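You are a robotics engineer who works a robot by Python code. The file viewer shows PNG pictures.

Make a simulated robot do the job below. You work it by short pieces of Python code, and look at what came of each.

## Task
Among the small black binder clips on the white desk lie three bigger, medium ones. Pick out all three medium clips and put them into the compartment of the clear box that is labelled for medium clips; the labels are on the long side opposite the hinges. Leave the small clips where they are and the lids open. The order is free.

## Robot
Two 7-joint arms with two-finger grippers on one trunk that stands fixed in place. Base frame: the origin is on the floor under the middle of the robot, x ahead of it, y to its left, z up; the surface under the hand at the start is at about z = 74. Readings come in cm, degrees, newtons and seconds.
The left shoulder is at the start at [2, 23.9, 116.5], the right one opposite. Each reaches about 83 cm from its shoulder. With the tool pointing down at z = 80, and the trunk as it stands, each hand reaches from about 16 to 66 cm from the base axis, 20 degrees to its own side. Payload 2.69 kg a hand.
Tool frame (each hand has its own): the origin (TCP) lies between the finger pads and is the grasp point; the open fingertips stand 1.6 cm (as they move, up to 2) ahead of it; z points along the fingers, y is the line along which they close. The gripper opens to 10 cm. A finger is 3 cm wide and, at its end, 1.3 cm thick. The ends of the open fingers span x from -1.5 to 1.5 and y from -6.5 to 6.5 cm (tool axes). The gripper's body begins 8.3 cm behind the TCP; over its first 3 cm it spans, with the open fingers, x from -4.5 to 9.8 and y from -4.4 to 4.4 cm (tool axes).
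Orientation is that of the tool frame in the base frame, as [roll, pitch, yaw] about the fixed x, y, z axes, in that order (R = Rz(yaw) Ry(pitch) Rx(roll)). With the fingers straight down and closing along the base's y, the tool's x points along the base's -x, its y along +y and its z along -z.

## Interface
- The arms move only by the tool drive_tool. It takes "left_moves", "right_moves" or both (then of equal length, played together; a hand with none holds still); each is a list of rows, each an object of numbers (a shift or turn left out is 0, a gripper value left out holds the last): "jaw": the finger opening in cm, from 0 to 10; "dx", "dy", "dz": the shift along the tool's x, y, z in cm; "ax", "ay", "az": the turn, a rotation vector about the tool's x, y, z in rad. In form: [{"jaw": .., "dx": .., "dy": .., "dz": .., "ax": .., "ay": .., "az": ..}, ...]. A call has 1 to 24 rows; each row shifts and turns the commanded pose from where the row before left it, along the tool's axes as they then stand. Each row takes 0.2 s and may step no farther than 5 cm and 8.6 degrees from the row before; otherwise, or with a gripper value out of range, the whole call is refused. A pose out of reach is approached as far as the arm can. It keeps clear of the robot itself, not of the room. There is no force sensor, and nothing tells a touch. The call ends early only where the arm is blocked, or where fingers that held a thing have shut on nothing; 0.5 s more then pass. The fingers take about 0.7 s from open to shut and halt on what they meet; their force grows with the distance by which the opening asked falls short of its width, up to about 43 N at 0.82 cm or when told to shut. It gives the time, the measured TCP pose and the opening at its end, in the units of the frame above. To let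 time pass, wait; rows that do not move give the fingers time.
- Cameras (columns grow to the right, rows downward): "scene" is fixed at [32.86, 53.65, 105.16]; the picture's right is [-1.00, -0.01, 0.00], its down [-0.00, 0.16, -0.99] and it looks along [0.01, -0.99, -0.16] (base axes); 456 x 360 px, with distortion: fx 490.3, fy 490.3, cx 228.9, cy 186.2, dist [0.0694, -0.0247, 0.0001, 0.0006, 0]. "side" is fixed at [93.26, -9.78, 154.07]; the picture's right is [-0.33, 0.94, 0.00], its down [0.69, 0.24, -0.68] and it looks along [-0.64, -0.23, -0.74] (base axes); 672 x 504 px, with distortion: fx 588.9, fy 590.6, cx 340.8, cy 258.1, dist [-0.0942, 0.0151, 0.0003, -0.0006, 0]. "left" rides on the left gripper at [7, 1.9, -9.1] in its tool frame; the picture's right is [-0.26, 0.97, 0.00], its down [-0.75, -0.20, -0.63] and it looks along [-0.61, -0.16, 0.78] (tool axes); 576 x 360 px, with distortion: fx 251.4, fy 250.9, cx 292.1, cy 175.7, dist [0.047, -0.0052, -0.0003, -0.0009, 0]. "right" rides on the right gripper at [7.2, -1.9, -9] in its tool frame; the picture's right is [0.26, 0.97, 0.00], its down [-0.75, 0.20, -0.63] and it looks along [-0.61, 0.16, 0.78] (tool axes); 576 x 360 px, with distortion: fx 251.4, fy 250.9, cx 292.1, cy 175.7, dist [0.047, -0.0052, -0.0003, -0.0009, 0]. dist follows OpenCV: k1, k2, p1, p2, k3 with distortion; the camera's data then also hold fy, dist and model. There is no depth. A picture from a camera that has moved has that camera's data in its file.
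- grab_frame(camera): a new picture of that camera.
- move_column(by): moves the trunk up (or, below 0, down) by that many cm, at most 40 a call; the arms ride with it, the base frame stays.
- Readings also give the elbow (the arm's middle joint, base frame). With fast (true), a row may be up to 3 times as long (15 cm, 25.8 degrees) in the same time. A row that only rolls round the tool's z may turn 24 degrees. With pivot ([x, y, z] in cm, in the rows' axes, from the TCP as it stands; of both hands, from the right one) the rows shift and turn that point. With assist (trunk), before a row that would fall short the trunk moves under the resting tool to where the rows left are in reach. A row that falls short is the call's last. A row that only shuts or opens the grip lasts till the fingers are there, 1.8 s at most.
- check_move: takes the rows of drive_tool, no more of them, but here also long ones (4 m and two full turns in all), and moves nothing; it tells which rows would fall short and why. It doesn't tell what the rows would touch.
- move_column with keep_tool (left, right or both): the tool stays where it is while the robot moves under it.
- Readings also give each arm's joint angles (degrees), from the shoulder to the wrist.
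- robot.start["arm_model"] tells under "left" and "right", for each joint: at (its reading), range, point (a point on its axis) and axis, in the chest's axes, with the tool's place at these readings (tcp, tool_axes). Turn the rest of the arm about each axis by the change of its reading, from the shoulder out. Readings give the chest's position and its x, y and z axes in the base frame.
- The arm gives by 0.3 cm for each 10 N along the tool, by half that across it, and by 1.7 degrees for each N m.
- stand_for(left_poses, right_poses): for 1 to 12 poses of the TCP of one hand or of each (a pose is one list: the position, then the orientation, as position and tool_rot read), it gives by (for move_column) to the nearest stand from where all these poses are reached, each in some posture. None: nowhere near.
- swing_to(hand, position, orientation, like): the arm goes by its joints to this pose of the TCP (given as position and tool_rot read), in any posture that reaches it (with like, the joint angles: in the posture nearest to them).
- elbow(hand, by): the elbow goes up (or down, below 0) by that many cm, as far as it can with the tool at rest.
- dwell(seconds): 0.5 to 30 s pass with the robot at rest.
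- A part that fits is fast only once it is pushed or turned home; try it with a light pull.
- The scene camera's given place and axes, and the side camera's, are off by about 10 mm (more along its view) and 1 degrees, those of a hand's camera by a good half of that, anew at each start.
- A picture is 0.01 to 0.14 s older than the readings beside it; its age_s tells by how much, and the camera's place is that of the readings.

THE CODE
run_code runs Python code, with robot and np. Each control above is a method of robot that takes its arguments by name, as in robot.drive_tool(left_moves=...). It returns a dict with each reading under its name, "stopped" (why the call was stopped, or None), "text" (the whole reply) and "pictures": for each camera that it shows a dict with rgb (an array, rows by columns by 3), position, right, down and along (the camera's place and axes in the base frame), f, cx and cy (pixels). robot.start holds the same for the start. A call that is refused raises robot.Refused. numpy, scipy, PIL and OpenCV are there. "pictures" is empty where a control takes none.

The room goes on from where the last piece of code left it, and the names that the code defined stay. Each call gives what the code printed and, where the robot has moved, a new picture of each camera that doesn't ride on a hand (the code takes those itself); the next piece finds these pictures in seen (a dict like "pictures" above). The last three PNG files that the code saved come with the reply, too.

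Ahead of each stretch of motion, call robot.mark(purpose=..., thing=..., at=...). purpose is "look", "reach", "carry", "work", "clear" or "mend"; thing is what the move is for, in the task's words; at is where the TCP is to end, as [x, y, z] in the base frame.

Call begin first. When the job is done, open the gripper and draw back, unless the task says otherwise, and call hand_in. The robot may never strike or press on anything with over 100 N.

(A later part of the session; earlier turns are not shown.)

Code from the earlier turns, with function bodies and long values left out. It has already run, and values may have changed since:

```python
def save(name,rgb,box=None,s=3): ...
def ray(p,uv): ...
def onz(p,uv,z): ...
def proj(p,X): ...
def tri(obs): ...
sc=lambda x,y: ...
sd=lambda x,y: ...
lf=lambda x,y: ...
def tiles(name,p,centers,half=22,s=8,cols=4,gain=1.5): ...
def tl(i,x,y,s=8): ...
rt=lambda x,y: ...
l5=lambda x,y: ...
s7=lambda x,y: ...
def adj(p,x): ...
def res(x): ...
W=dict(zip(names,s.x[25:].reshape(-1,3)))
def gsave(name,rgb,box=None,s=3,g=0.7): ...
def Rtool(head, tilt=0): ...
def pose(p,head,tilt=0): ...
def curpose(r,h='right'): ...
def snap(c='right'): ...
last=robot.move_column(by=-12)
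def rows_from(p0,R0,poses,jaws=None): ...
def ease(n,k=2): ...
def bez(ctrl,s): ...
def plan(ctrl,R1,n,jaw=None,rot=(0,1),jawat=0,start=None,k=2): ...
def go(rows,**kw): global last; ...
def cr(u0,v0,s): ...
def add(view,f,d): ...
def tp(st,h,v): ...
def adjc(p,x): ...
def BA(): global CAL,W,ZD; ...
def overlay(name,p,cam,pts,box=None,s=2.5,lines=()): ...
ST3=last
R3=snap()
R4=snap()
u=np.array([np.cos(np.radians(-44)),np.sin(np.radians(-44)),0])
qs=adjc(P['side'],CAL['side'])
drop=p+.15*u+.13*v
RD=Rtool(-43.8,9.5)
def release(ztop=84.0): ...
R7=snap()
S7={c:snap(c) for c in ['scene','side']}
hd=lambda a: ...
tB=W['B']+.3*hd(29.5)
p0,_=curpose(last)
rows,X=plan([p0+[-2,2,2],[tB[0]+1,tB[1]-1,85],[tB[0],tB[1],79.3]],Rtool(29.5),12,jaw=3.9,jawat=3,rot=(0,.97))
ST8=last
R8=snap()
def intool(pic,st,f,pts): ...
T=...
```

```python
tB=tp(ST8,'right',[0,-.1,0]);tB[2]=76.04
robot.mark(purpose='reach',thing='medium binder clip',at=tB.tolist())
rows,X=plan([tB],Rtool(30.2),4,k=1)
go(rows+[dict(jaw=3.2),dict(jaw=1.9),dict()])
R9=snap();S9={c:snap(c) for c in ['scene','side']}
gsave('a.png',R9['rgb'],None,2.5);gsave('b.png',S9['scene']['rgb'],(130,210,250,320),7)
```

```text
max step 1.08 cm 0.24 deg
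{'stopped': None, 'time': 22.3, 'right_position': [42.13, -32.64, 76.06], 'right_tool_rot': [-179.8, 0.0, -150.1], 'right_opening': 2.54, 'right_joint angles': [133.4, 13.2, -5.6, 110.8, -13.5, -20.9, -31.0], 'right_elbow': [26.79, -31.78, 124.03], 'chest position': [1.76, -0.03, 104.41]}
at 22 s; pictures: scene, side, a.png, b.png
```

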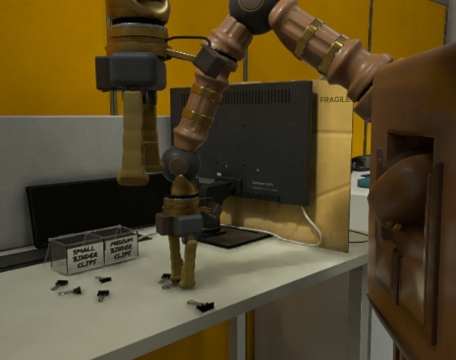

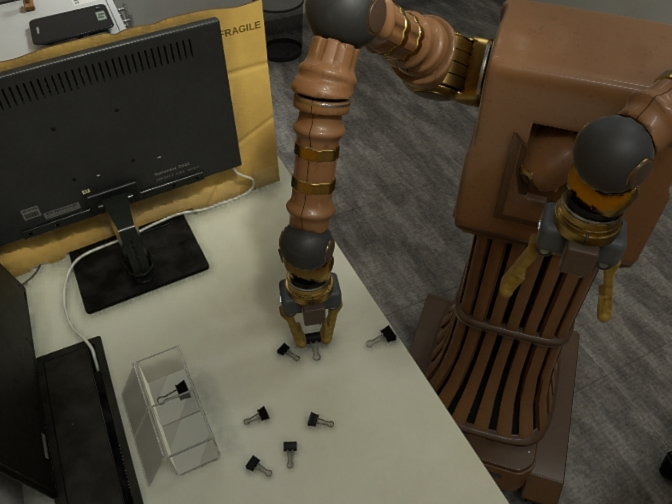

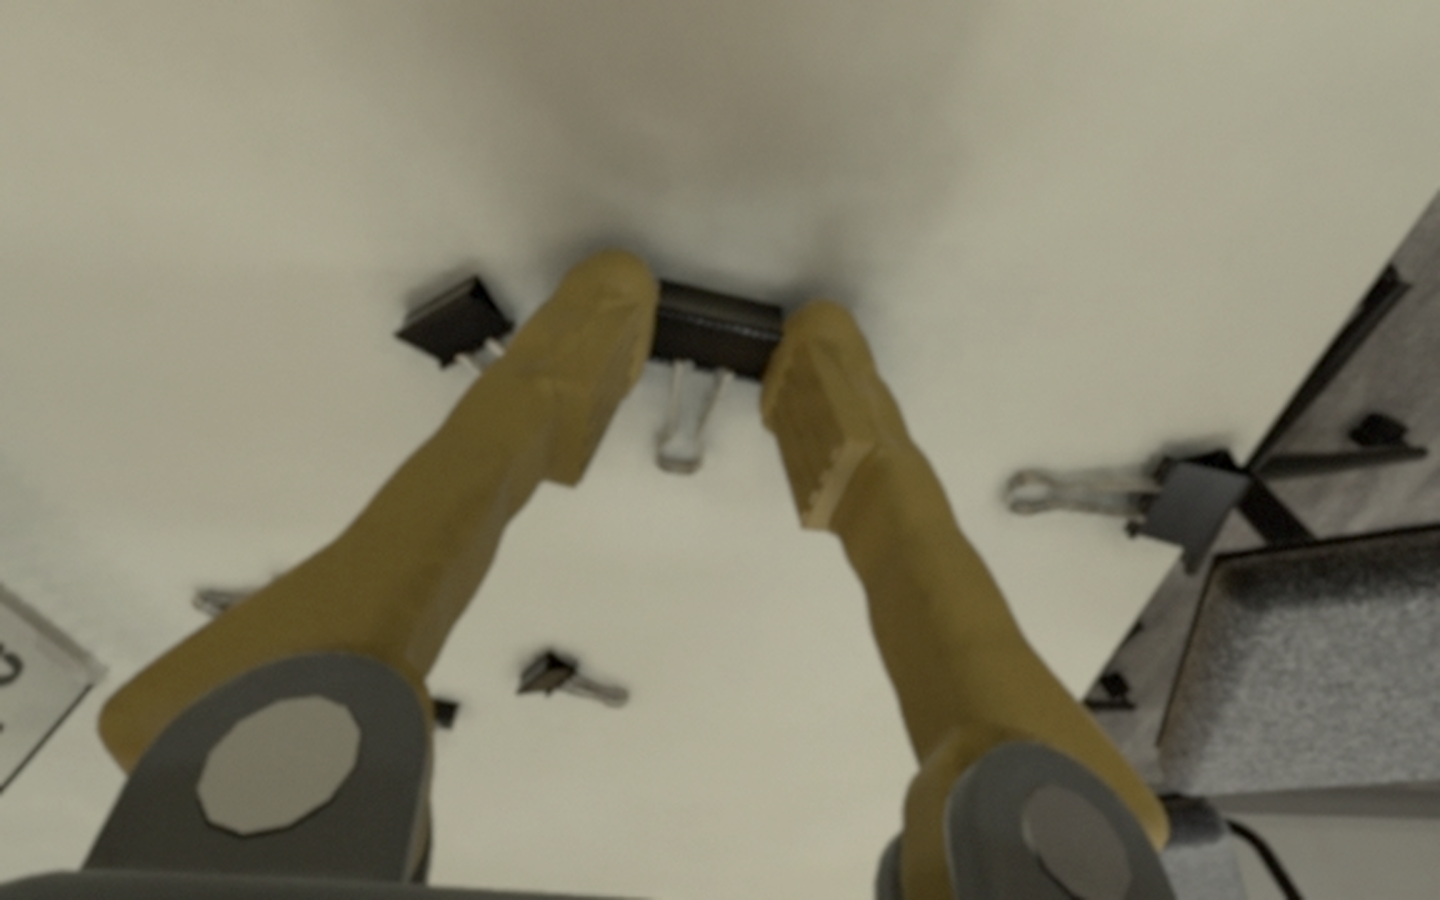

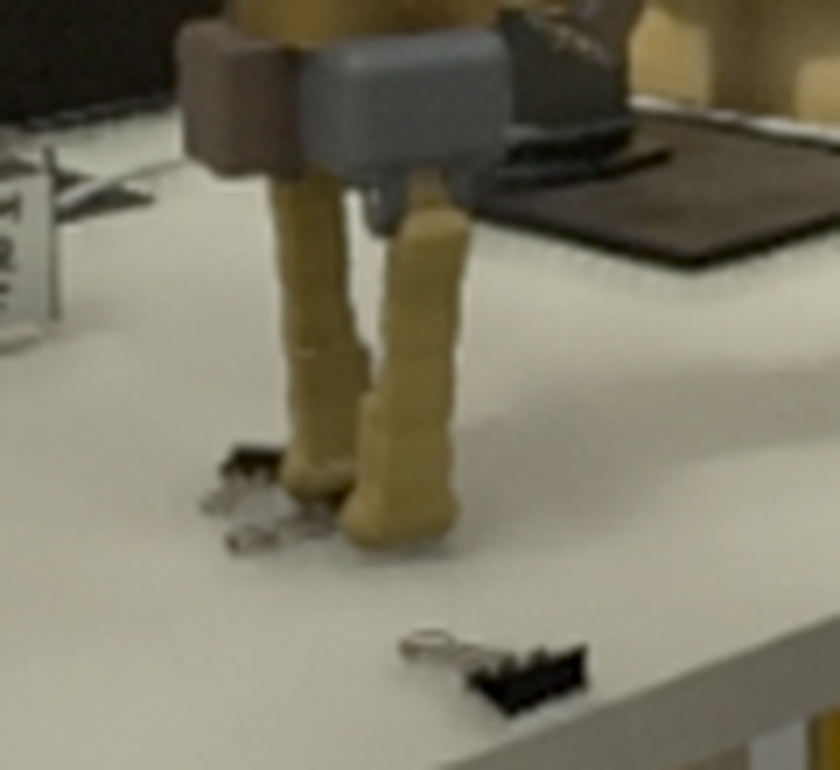

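```python
def carry(d,n=12,ztop=87.5):
    p0,R0=curpose(last)
    top=np.array([d[0],d[1],83.2])
    rows,X=plan([[p0[0],p0[1],ztop-3],[d[0]-3*(d[0]-p0[0])/np.linalg.norm((d-p0)[:2]),d[1]-3*(d[1]-p0[1])/np.linalg.norm((d-p0)[:2]),ztop-.7],[d[0],d[1],85.3],top],RD,n,rot=(.07,.95))
    r2,X2=plan([d],RD,5,start=(top,RD),k=0.3)
    print(np.vstack([X,X2]));return rows+r2
d2=np.array([drop[0],drop[1],78.2])
rows=carry(d2,13)
ck=robot.check_move(right_moves=rows)['text'];print(ck)
if ck.startswith('every row'):
    robot.mark(purpose='carry',thing='medium binder clip',at=d2.tolist())
    go(rows)
    R10=snap();S10={c:snap(c) for c in ['scene','side']}
    gsave('a.png',R10['rgb'],None,2.5);gsave('c.png',S10['side']['rgb'],(100,300,240,490),6)
```

```text
max step 2.69 cm 7.67 deg
max step 1.10 cm 0.00 deg
[[ 42.15 -32.66  76.95]
 [ 42.33 -32.83  78.73]
 [ 43.03 -33.51  81.22]
 [ 44.28 -34.72  83.24]
 [ 45.94 -36.32  84.6 ]
 [ 47.79 -38.1   85.38]
 [ 49.7  -39.95  85.77]
 [ 51.62 -41.8   86.06]
 [ 53.55 -43.66  86.27]
 [ 55.48 -45.53  86.34]
 [ 57.3  -47.28  85.65]
 [ 57.89 -47.86  84.09]
 [ 57.95 -47.91  83.2 ]
 [ 57.95 -47.91  82.35]
 [ 57.95 -47.91  81.25]
 [ 57.95 -47.91  80.15]
 [ 57.95 -47.91  79.05]
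 [ 57.95 -47.91  78.2 ]]
every row is in reach
{'stopped': 'stopped in row 6 (right hand): the held thing left the tool; the commanded pose is now the measured one', 'time': 23.9, 'right_position': [47.0, -37.16, 85.0], 'right_tool_rot': [-178.4, 3.6, -178.0], 'right_opening': 1.94, 'right_joint angles': [142.1, 11.9, -12.1, 101.6, -3.1, -34.4, -16.4], 'right_elbow': [23.54, -31.37, 127.75], 'chest position': [1.76, -0.05, 104.41]}
at 24 s; pictures: scene, side, a.png, c.png
```

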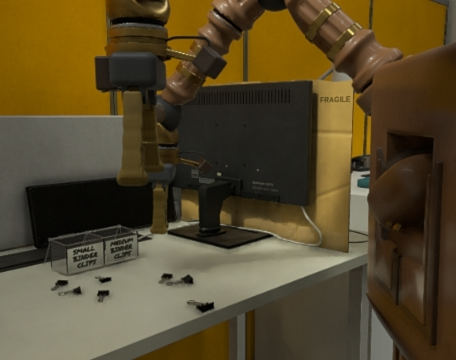

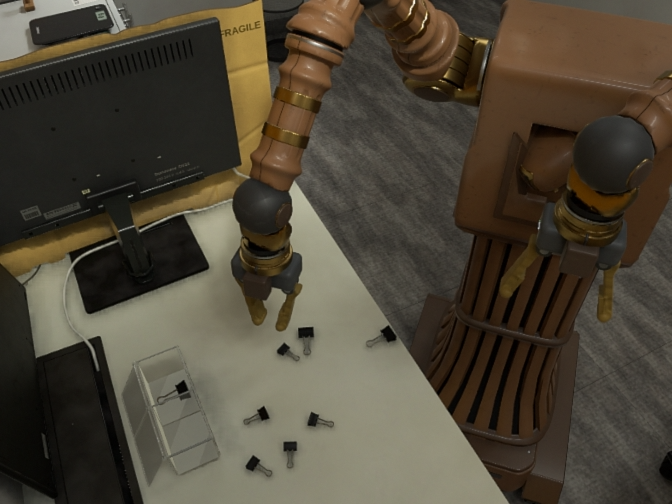

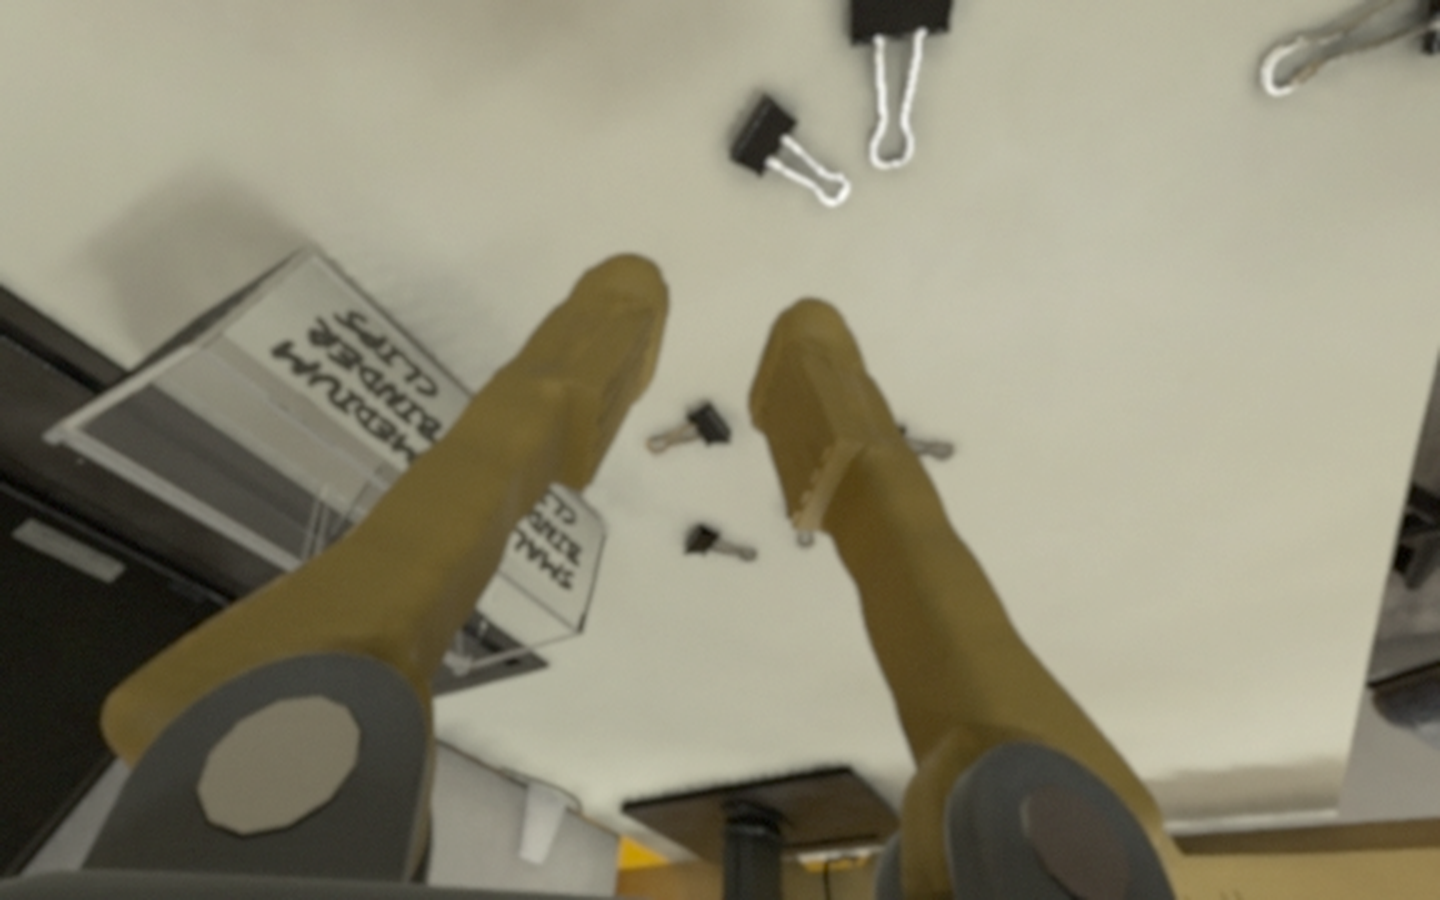

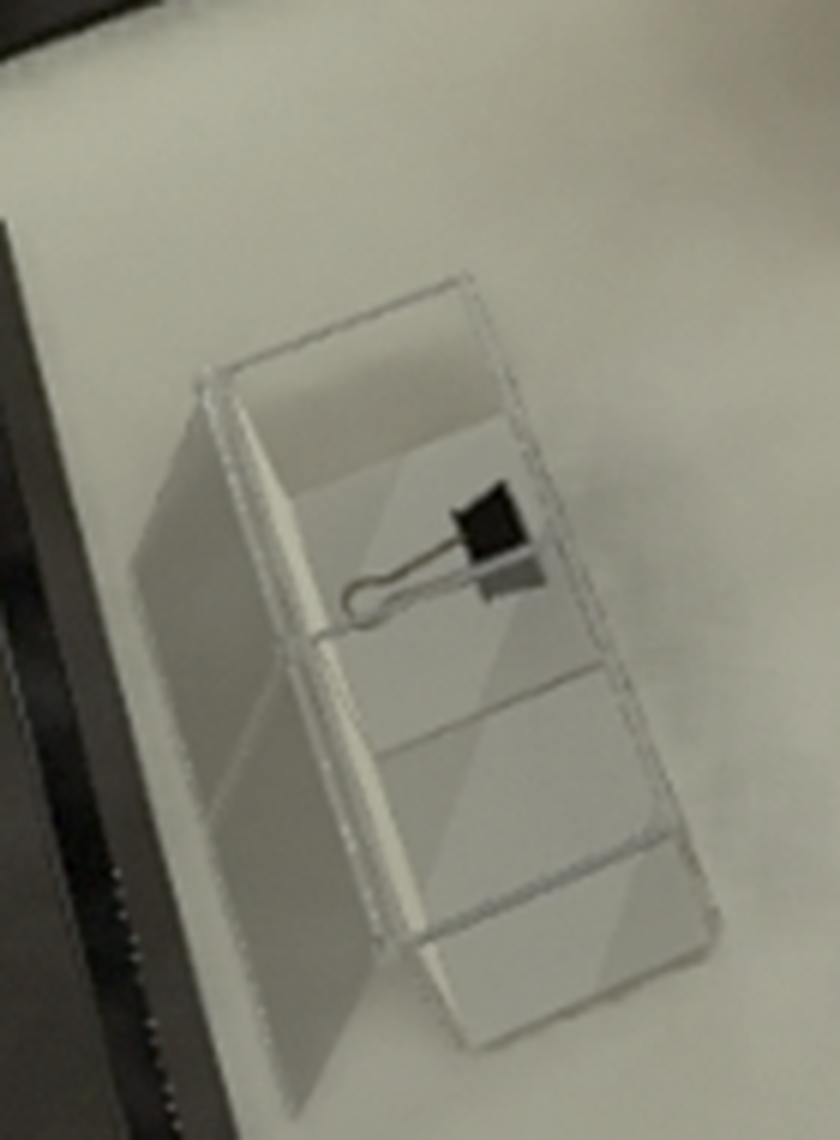

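```python
ST10=last;L10=snap('left')
gsave('a.png',S10['side']['rgb'],(270,315,330,375),14)
gsave('b.png',L10['rgb'],(20,65,110,145),11)
a=np.hstack([R4['rgb'][85:200,220:360],R9['rgb'][85:200,220:360]]);gsave('c.png',a,None,5,g=.55)
q=adjc(R10,CAL['right'])
for n,x,y,z in [('m-',852,47,74.54),('m+',949,33,74.54),('h',891,148,74.29),('s b+',765,93,74.1),('s b-',729,155,74.8),('s m+',798,122,74.4),('s m-',762,178,74.4),('s h',833,190,74.25)]: print(n,onz(q,lf(x,y),z))
```

```text
m- [ 42.82 -34.96  74.54]
m+ [ 41.82 -32.68  74.54]
h [ 44.86 -32.74  74.29]
s b+ [ 44.63 -36.78  74.1 ]
s b- [ 46.32 -37.33  74.8 ]
s m+ [ 44.98 -35.65  74.4 ]
s m- [ 46.79 -36.14  74.4 ]
s h [ 46.52 -33.88  74.25]
at 24 s; pictures: a.png, b.png, c.png
```

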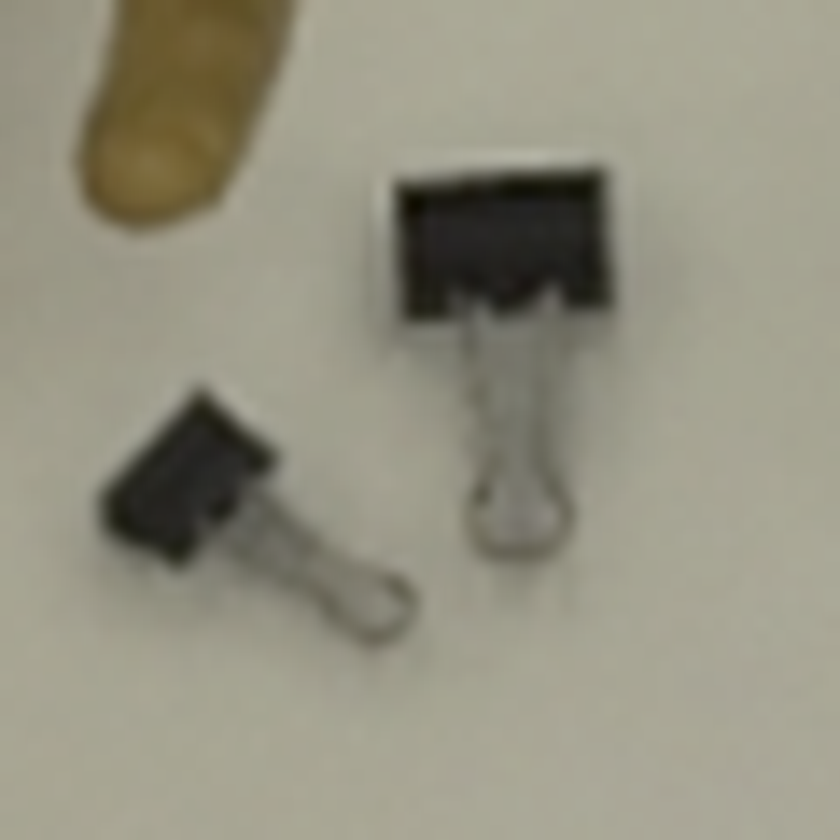

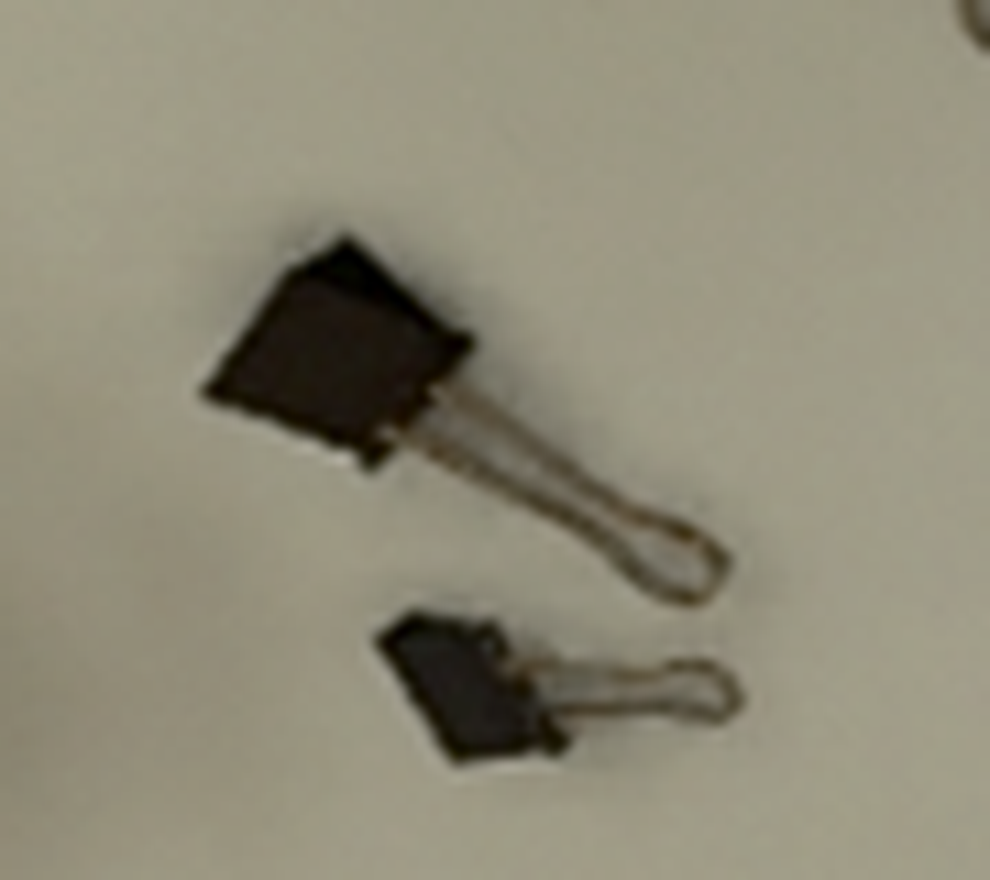

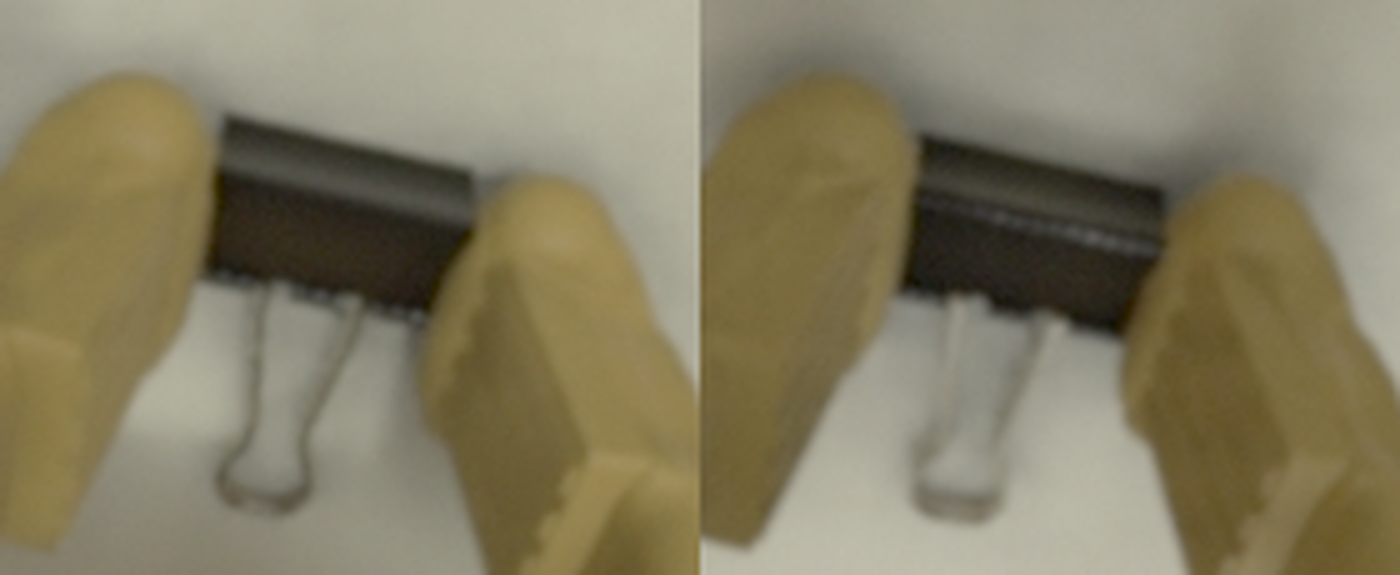

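```python
f=cr(270,315,14)
a=onz(qs,f(404,320),74.5);b=onz(qs,f(613,310),74.5);c=onz(qs,f(520,517),74.29);m=(a+b)/2
print(a,b,m,np.degrees(np.arctan2(*(c-m)[1::-1])))
m=(m+np.array([42.3,-33.82,74.5]))/2
tB=m-.62*hd(23.5);tB[2]=75.8;print(tB)
robot.mark(purpose='mend',thing='medium binder clip',at=tB.tolist())
RB=Rtool(23.5);top=np.array([tB[0],tB[1],78.6])
rows,X=plan([[tB[0]+.2,tB[1]-.1,82.5],top],RB,6,jaw=3.8,k=1)
r2,_=plan([tB],RB,4,start=(top,RB),k=1)
go(rows+r2)
ST11=last;R11=snap();S11={c:snap(c) for c in ['scene','side']}
gsave('a.png',R11['rgb'],(170,60,400,230),5);gsave('b.png',S11['scene']['rgb'],(150,240,220,310),12)
```

```text
[ 42.73 -34.89  74.5 ] [ 41.8  -32.65  74.5 ] [ 42.27 -33.77  74.5 ] 24.181942787466987
[ 41.71 -34.04  75.8 ]
max step 1.87 cm 4.38 deg
max step 0.93 cm 0.00 deg
{'stopped': None, 'time': 26.3, 'right_position': [41.61, -33.87, 75.97], 'right_tool_rot': [179.8, -0.1, -156.8], 'right_opening': 3.83, 'right_joint angles': [133.5, 14.4, -7.5, 111.0, -11.7, -20.6, -28.1], 'right_elbow': [26.66, -32.33, 123.7], 'chest position': [1.73, -0.02, 104.42]}
at 26 s; pictures: scene, side, a.png, b.png
```

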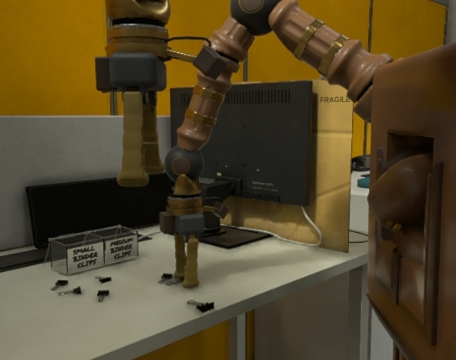

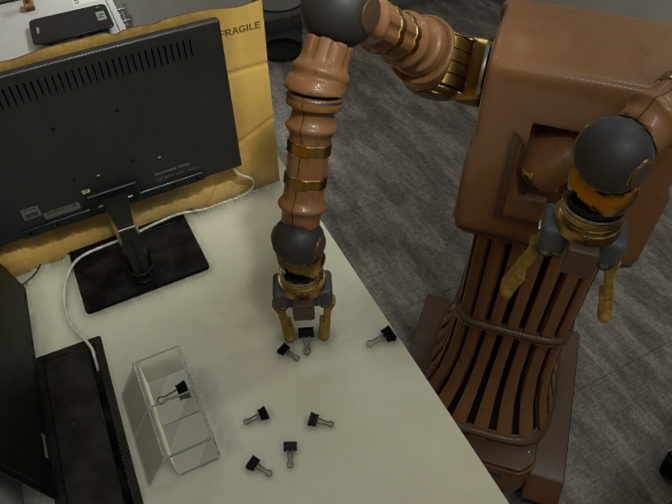

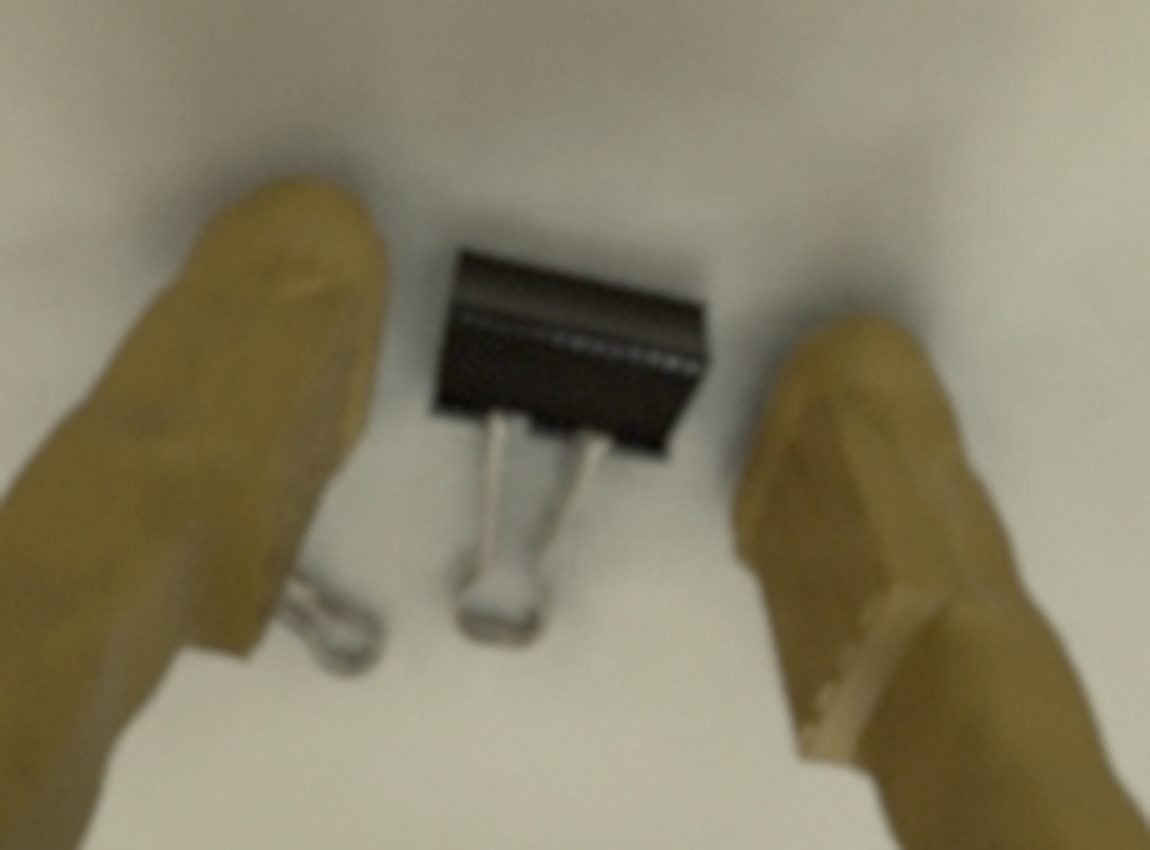

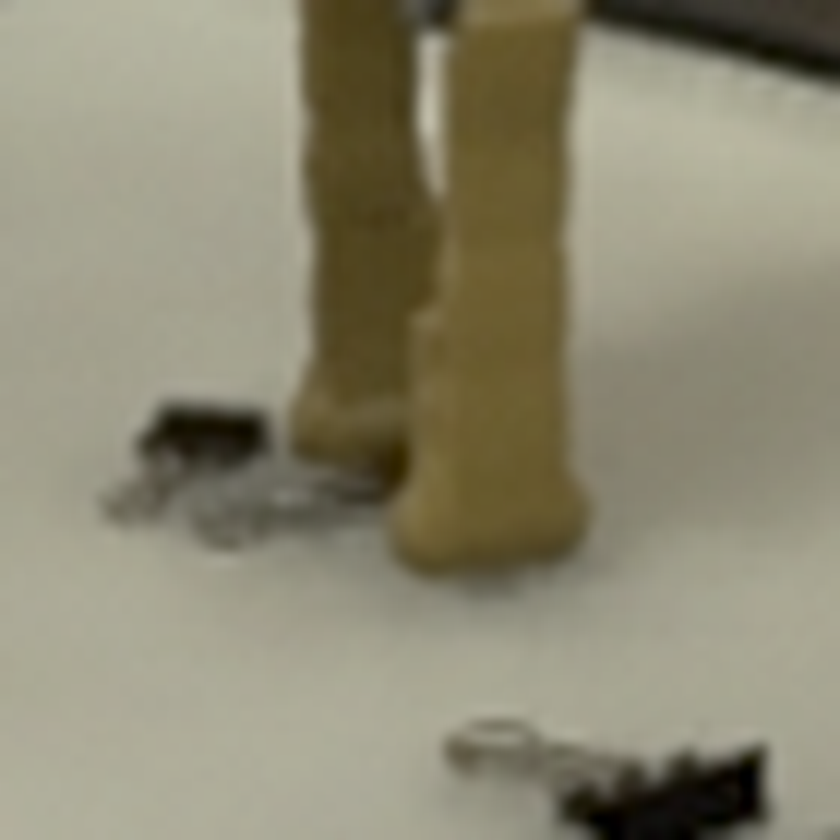

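```python
go([dict(jaw=3.0,dy=-.05,dx=-.05),dict(jaw=2.2),dict()])
ST12=last;R12=snap()
a=np.hstack([R4['rgb'][85:200,220:360],R12['rgb'][85:200,220:360]]);gsave('c.png',a,None,5,g=.55)
```

```text
{'stopped': None, 'time': 27.4, 'right_position': [41.68, -34.0, 75.99], 'right_tool_rot': [179.8, -0.2, -156.8], 'right_opening': 2.55, 'right_joint angles': [133.4, 14.4, -7.5, 110.9, -11.6, -20.6, -28.1], 'right_elbow': [26.66, -32.33, 123.7], 'chest position': [1.74, -0.03, 104.41]}
at 27 s; pictures: scene, side, c.png
```

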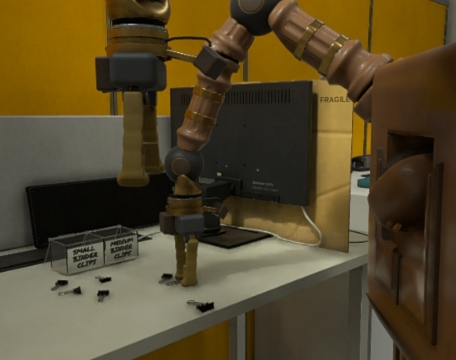

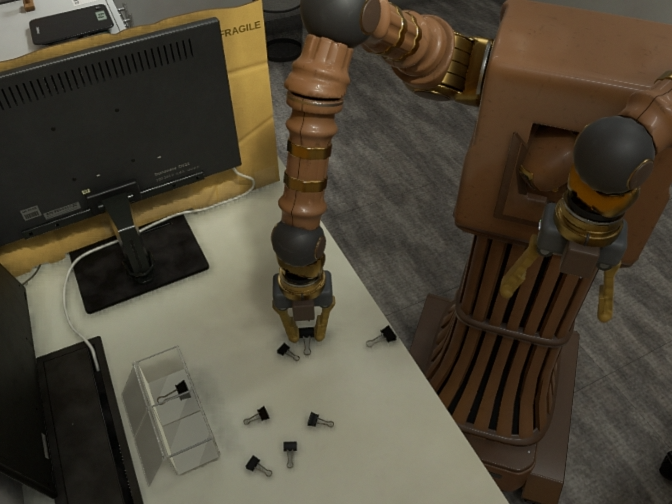

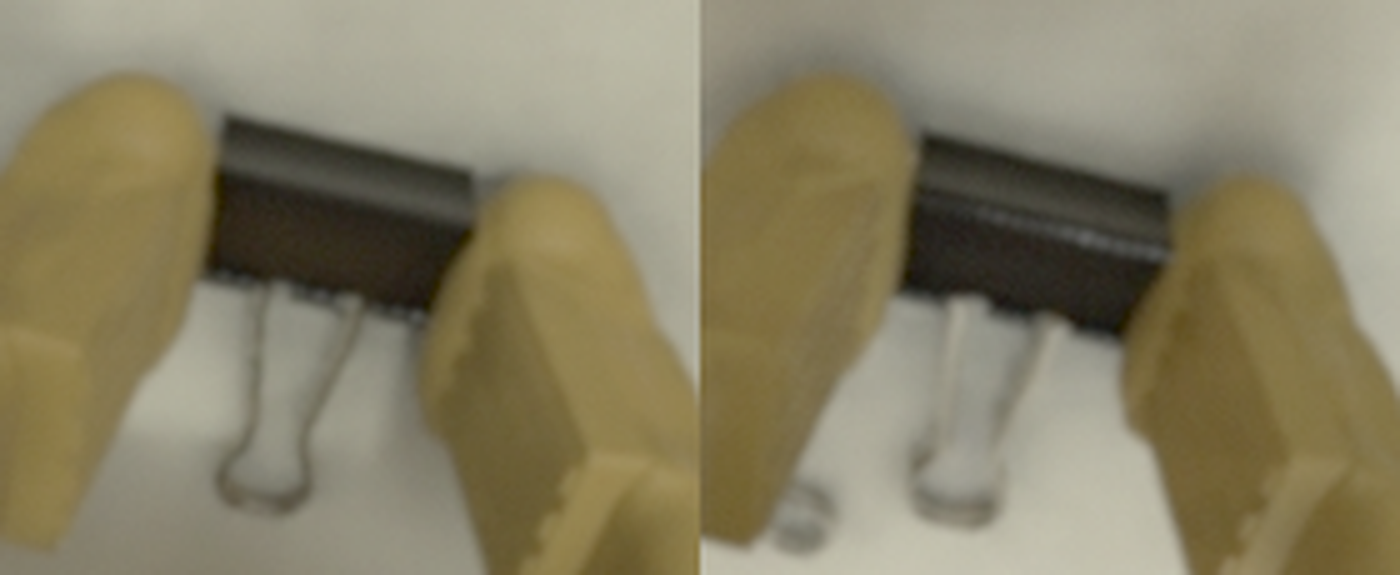

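```python
robot.mark(purpose='carry',thing='medium binder clip',at=d2.tolist())
go([dict(dz=-.4),dict(dz=-.7),dict(dz=-.7),dict(dz=-.4)])
ST13=last;R13=snap();S13={c:snap(c) for c in ['scene','side']}
a=np.hstack([R12['rgb'][85:200,220:360],R13['rgb'][85:200,220:360]]);gsave('c.png',a,None,5,g=.55);gsave('b.png',S13['scene']['rgb'],(150,240,220,310),12)
```

```text
{'stopped': None, 'time': 28.6, 'right_position': [41.77, -33.92, 78.05], 'right_tool_rot': [179.8, -0.1, -156.8], 'right_opening': 2.55, 'right_joint angles': [136.9, 14.2, -7.9, 111.7, -11.6, -23.2, -28.1], 'right_elbow': [25.39, -32.29, 125.33], 'chest position': [1.75, -0.03, 104.41]}
at 29 s; pictures: scene, side, c.png, b.png
```

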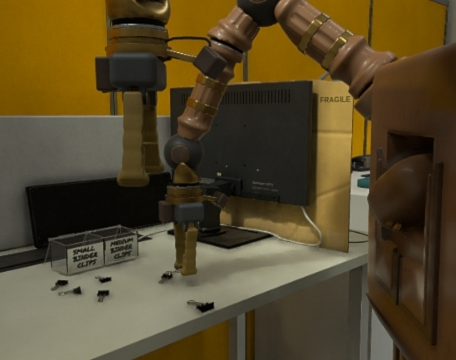

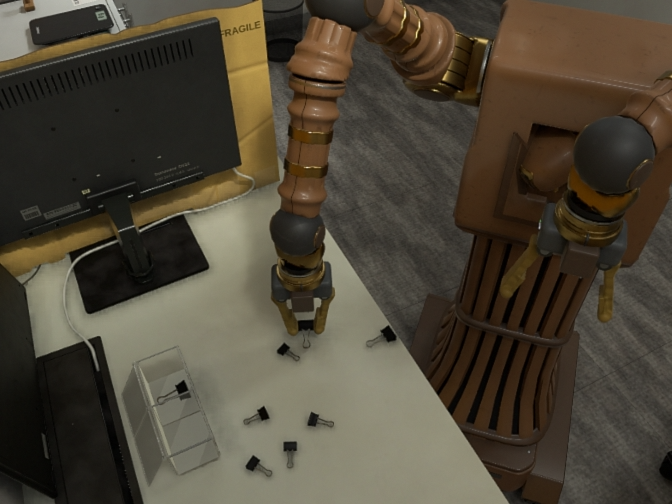

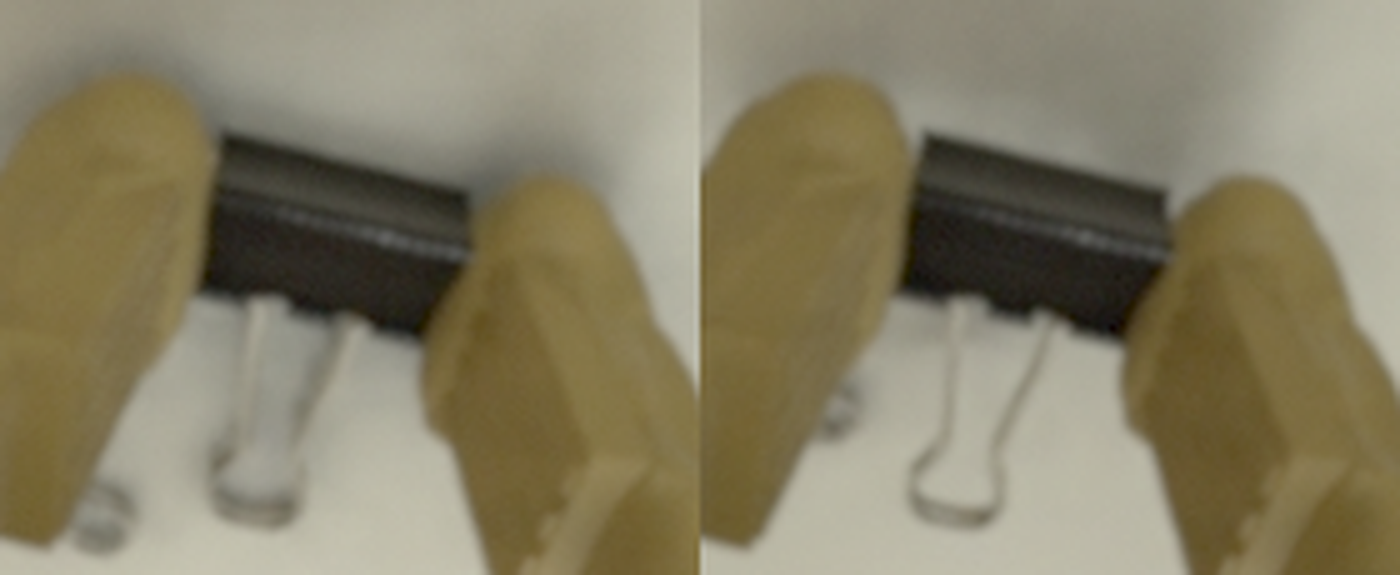

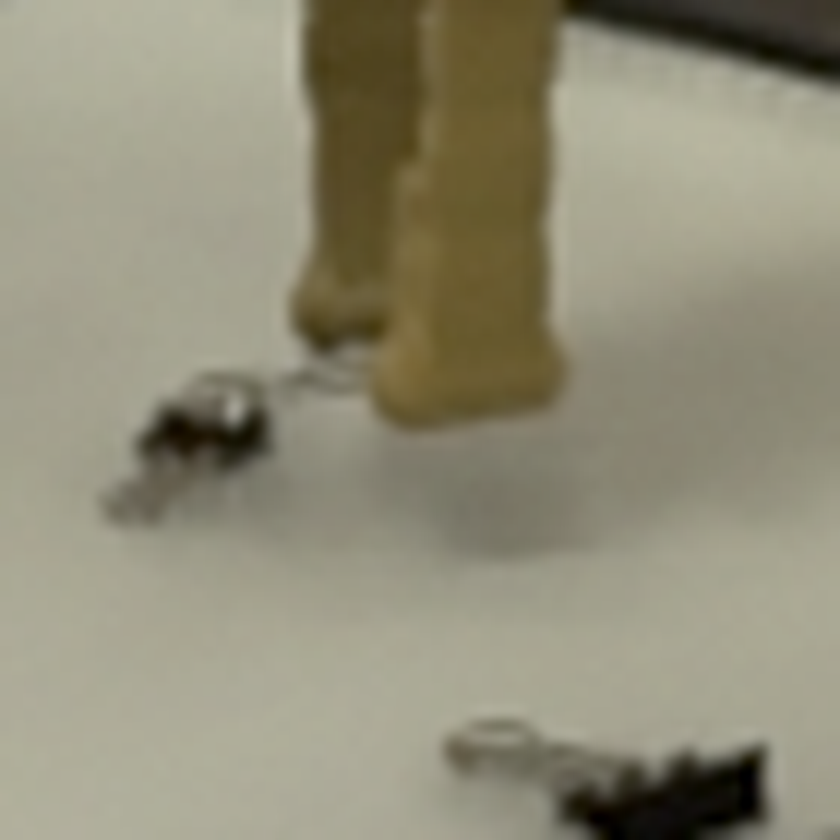

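```python
st=(np.array([41.78,-34.0,78.02]),Rtool(23.35))
top=np.array([d2[0],d2[1],83.2])
rows,X=plan([[42,-37,84],[54.5,-46.2,86.8],[d2[0],d2[1],85.3],top],RD,13,rot=(0,.95),start=st)
r2,X2=plan([d2],RD,5,start=(top,RD),k=0.3);rows+=r2
ck=robot.check_move(right_moves=rows)['text'];print(ck)
if ck.startswith('every row'):
    robot.mark(purpose='carry',thing='medium binder clip',at=d2.tolist())
    go(rows)
    R14=snap();S14={c:snap(c) for c in ['scene','side']}
    gsave('a.png',R14['rgb'],None,2.5);gsave('c.png',S14['side']['rgb'],(100,300,240,490),6)
```

```text
max step 2.42 cm 6.48 deg
max step 1.10 cm 0.00 deg
every row is in reach
{'stopped': None, 'time': 32.6, 'right_position': [57.88, -47.59, 78.23], 'right_tool_rot': [-180.0, 9.2, 136.3], 'right_opening': 2.55, 'right_joint angles': [114.5, 15.0, -19.2, 61.4, 11.8, -43.7, 15.3], 'right_elbow': [31.17, -33.14, 114.73], 'chest position': [1.77, -0.04, 104.41]}
at 33 s; pictures: scene, side, a.png, c.png
```

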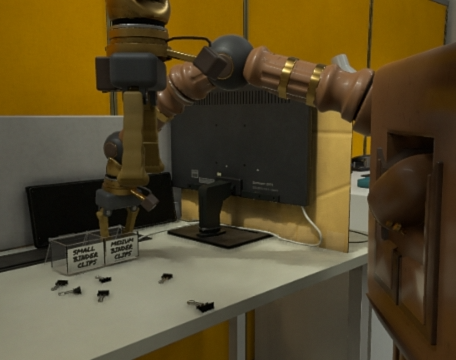

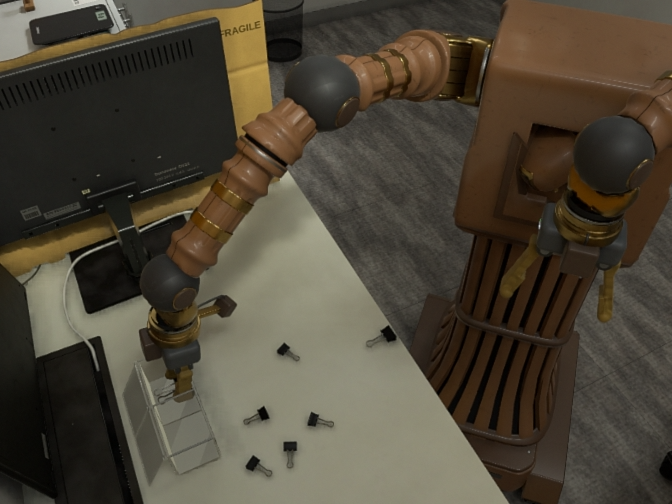

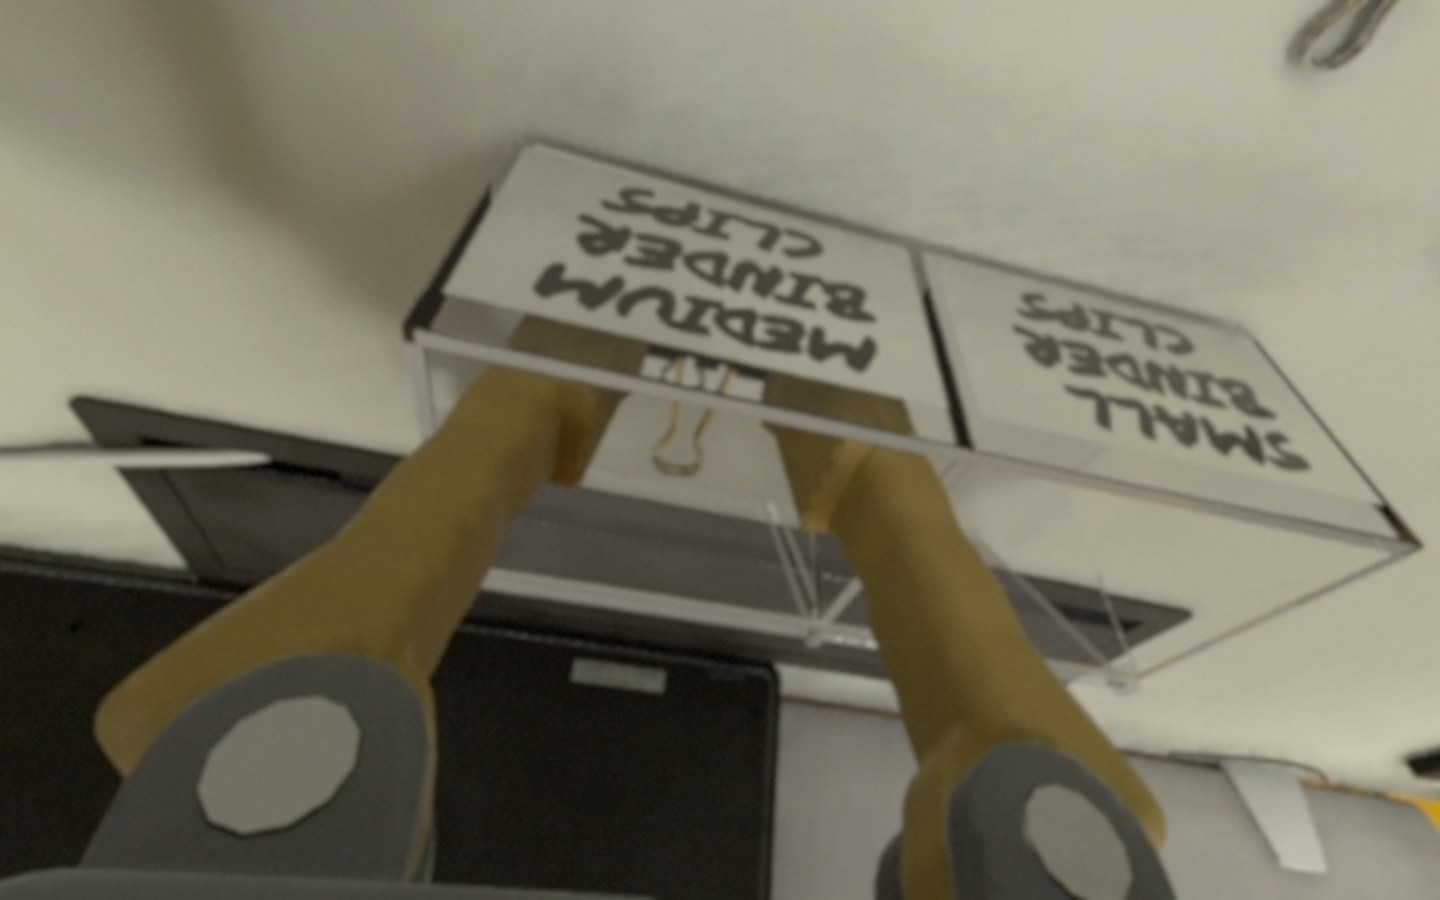

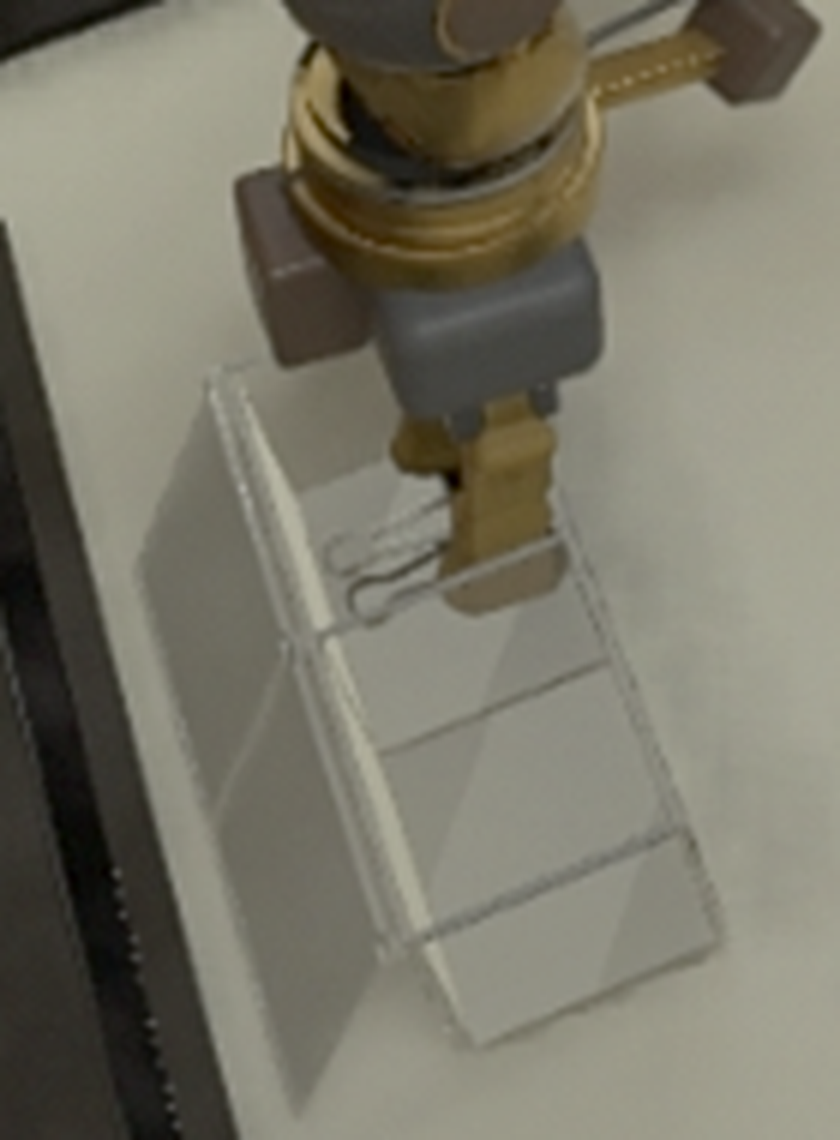

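```python
def release(du=.0,ztop=84.0):
    p0,R0=curpose(last);t=np.array([p0[0],p0[1],ztop])+du*u
    robot.mark(purpose='clear',thing='medium binder clip',at=t.tolist())
    p1=p0+du*u*.6
    rows,X=plan([t],R0,4,k=1,start=(p1,R0))
    go([dict(jaw=3.2),dict()]+rows_from(p0,R0,[(p1,R0)])+rows)
release(.5)
R15=snap();S15={c:snap(c) for c in ['scene','side']}
gsave('a.png',R15['rgb'],None,2.5);gsave('c.png',S15['side']['rgb'],(100,300,240,490),6)
a=onz(qs,tl(2,875,132),74.5);b=onz(qs,tl(2,939,226),74.5);c=onz(qs,tl(2,788,237),74.29);m=(a+b)/2
print(m,np.degrees(np.arctan2(*(c-m)[1::-1])),np.degrees(np.arctan2(*(W['Ch']-W['C'])[1::-1])))
print(m-.55*hd(-43),W['C']+.25*hd(-43))
```

```text
max step 1.92 cm 0.00 deg
{'stopped': None, 'time': 35.0, 'right_position': [58.3, -48.11, 83.95], 'right_tool_rot': [-179.9, 9.0, 136.4], 'right_opening': 3.2, 'right_joint angles': [120.1, 14.5, -21.0, 60.5, 10.5, -50.2, 15.6], 'right_elbow': [30.49, -33.15, 117.87], 'chest position': [1.76, -0.03, 104.41]}
[ 37.93 -21.86  74.5 ] -43.33783252774932 -43.2036852405558
[ 37.53 -21.49  74.5 ] [ 37.47 -21.43  74.49]
at 35 s; pictures: scene, side, a.png, c.png
```

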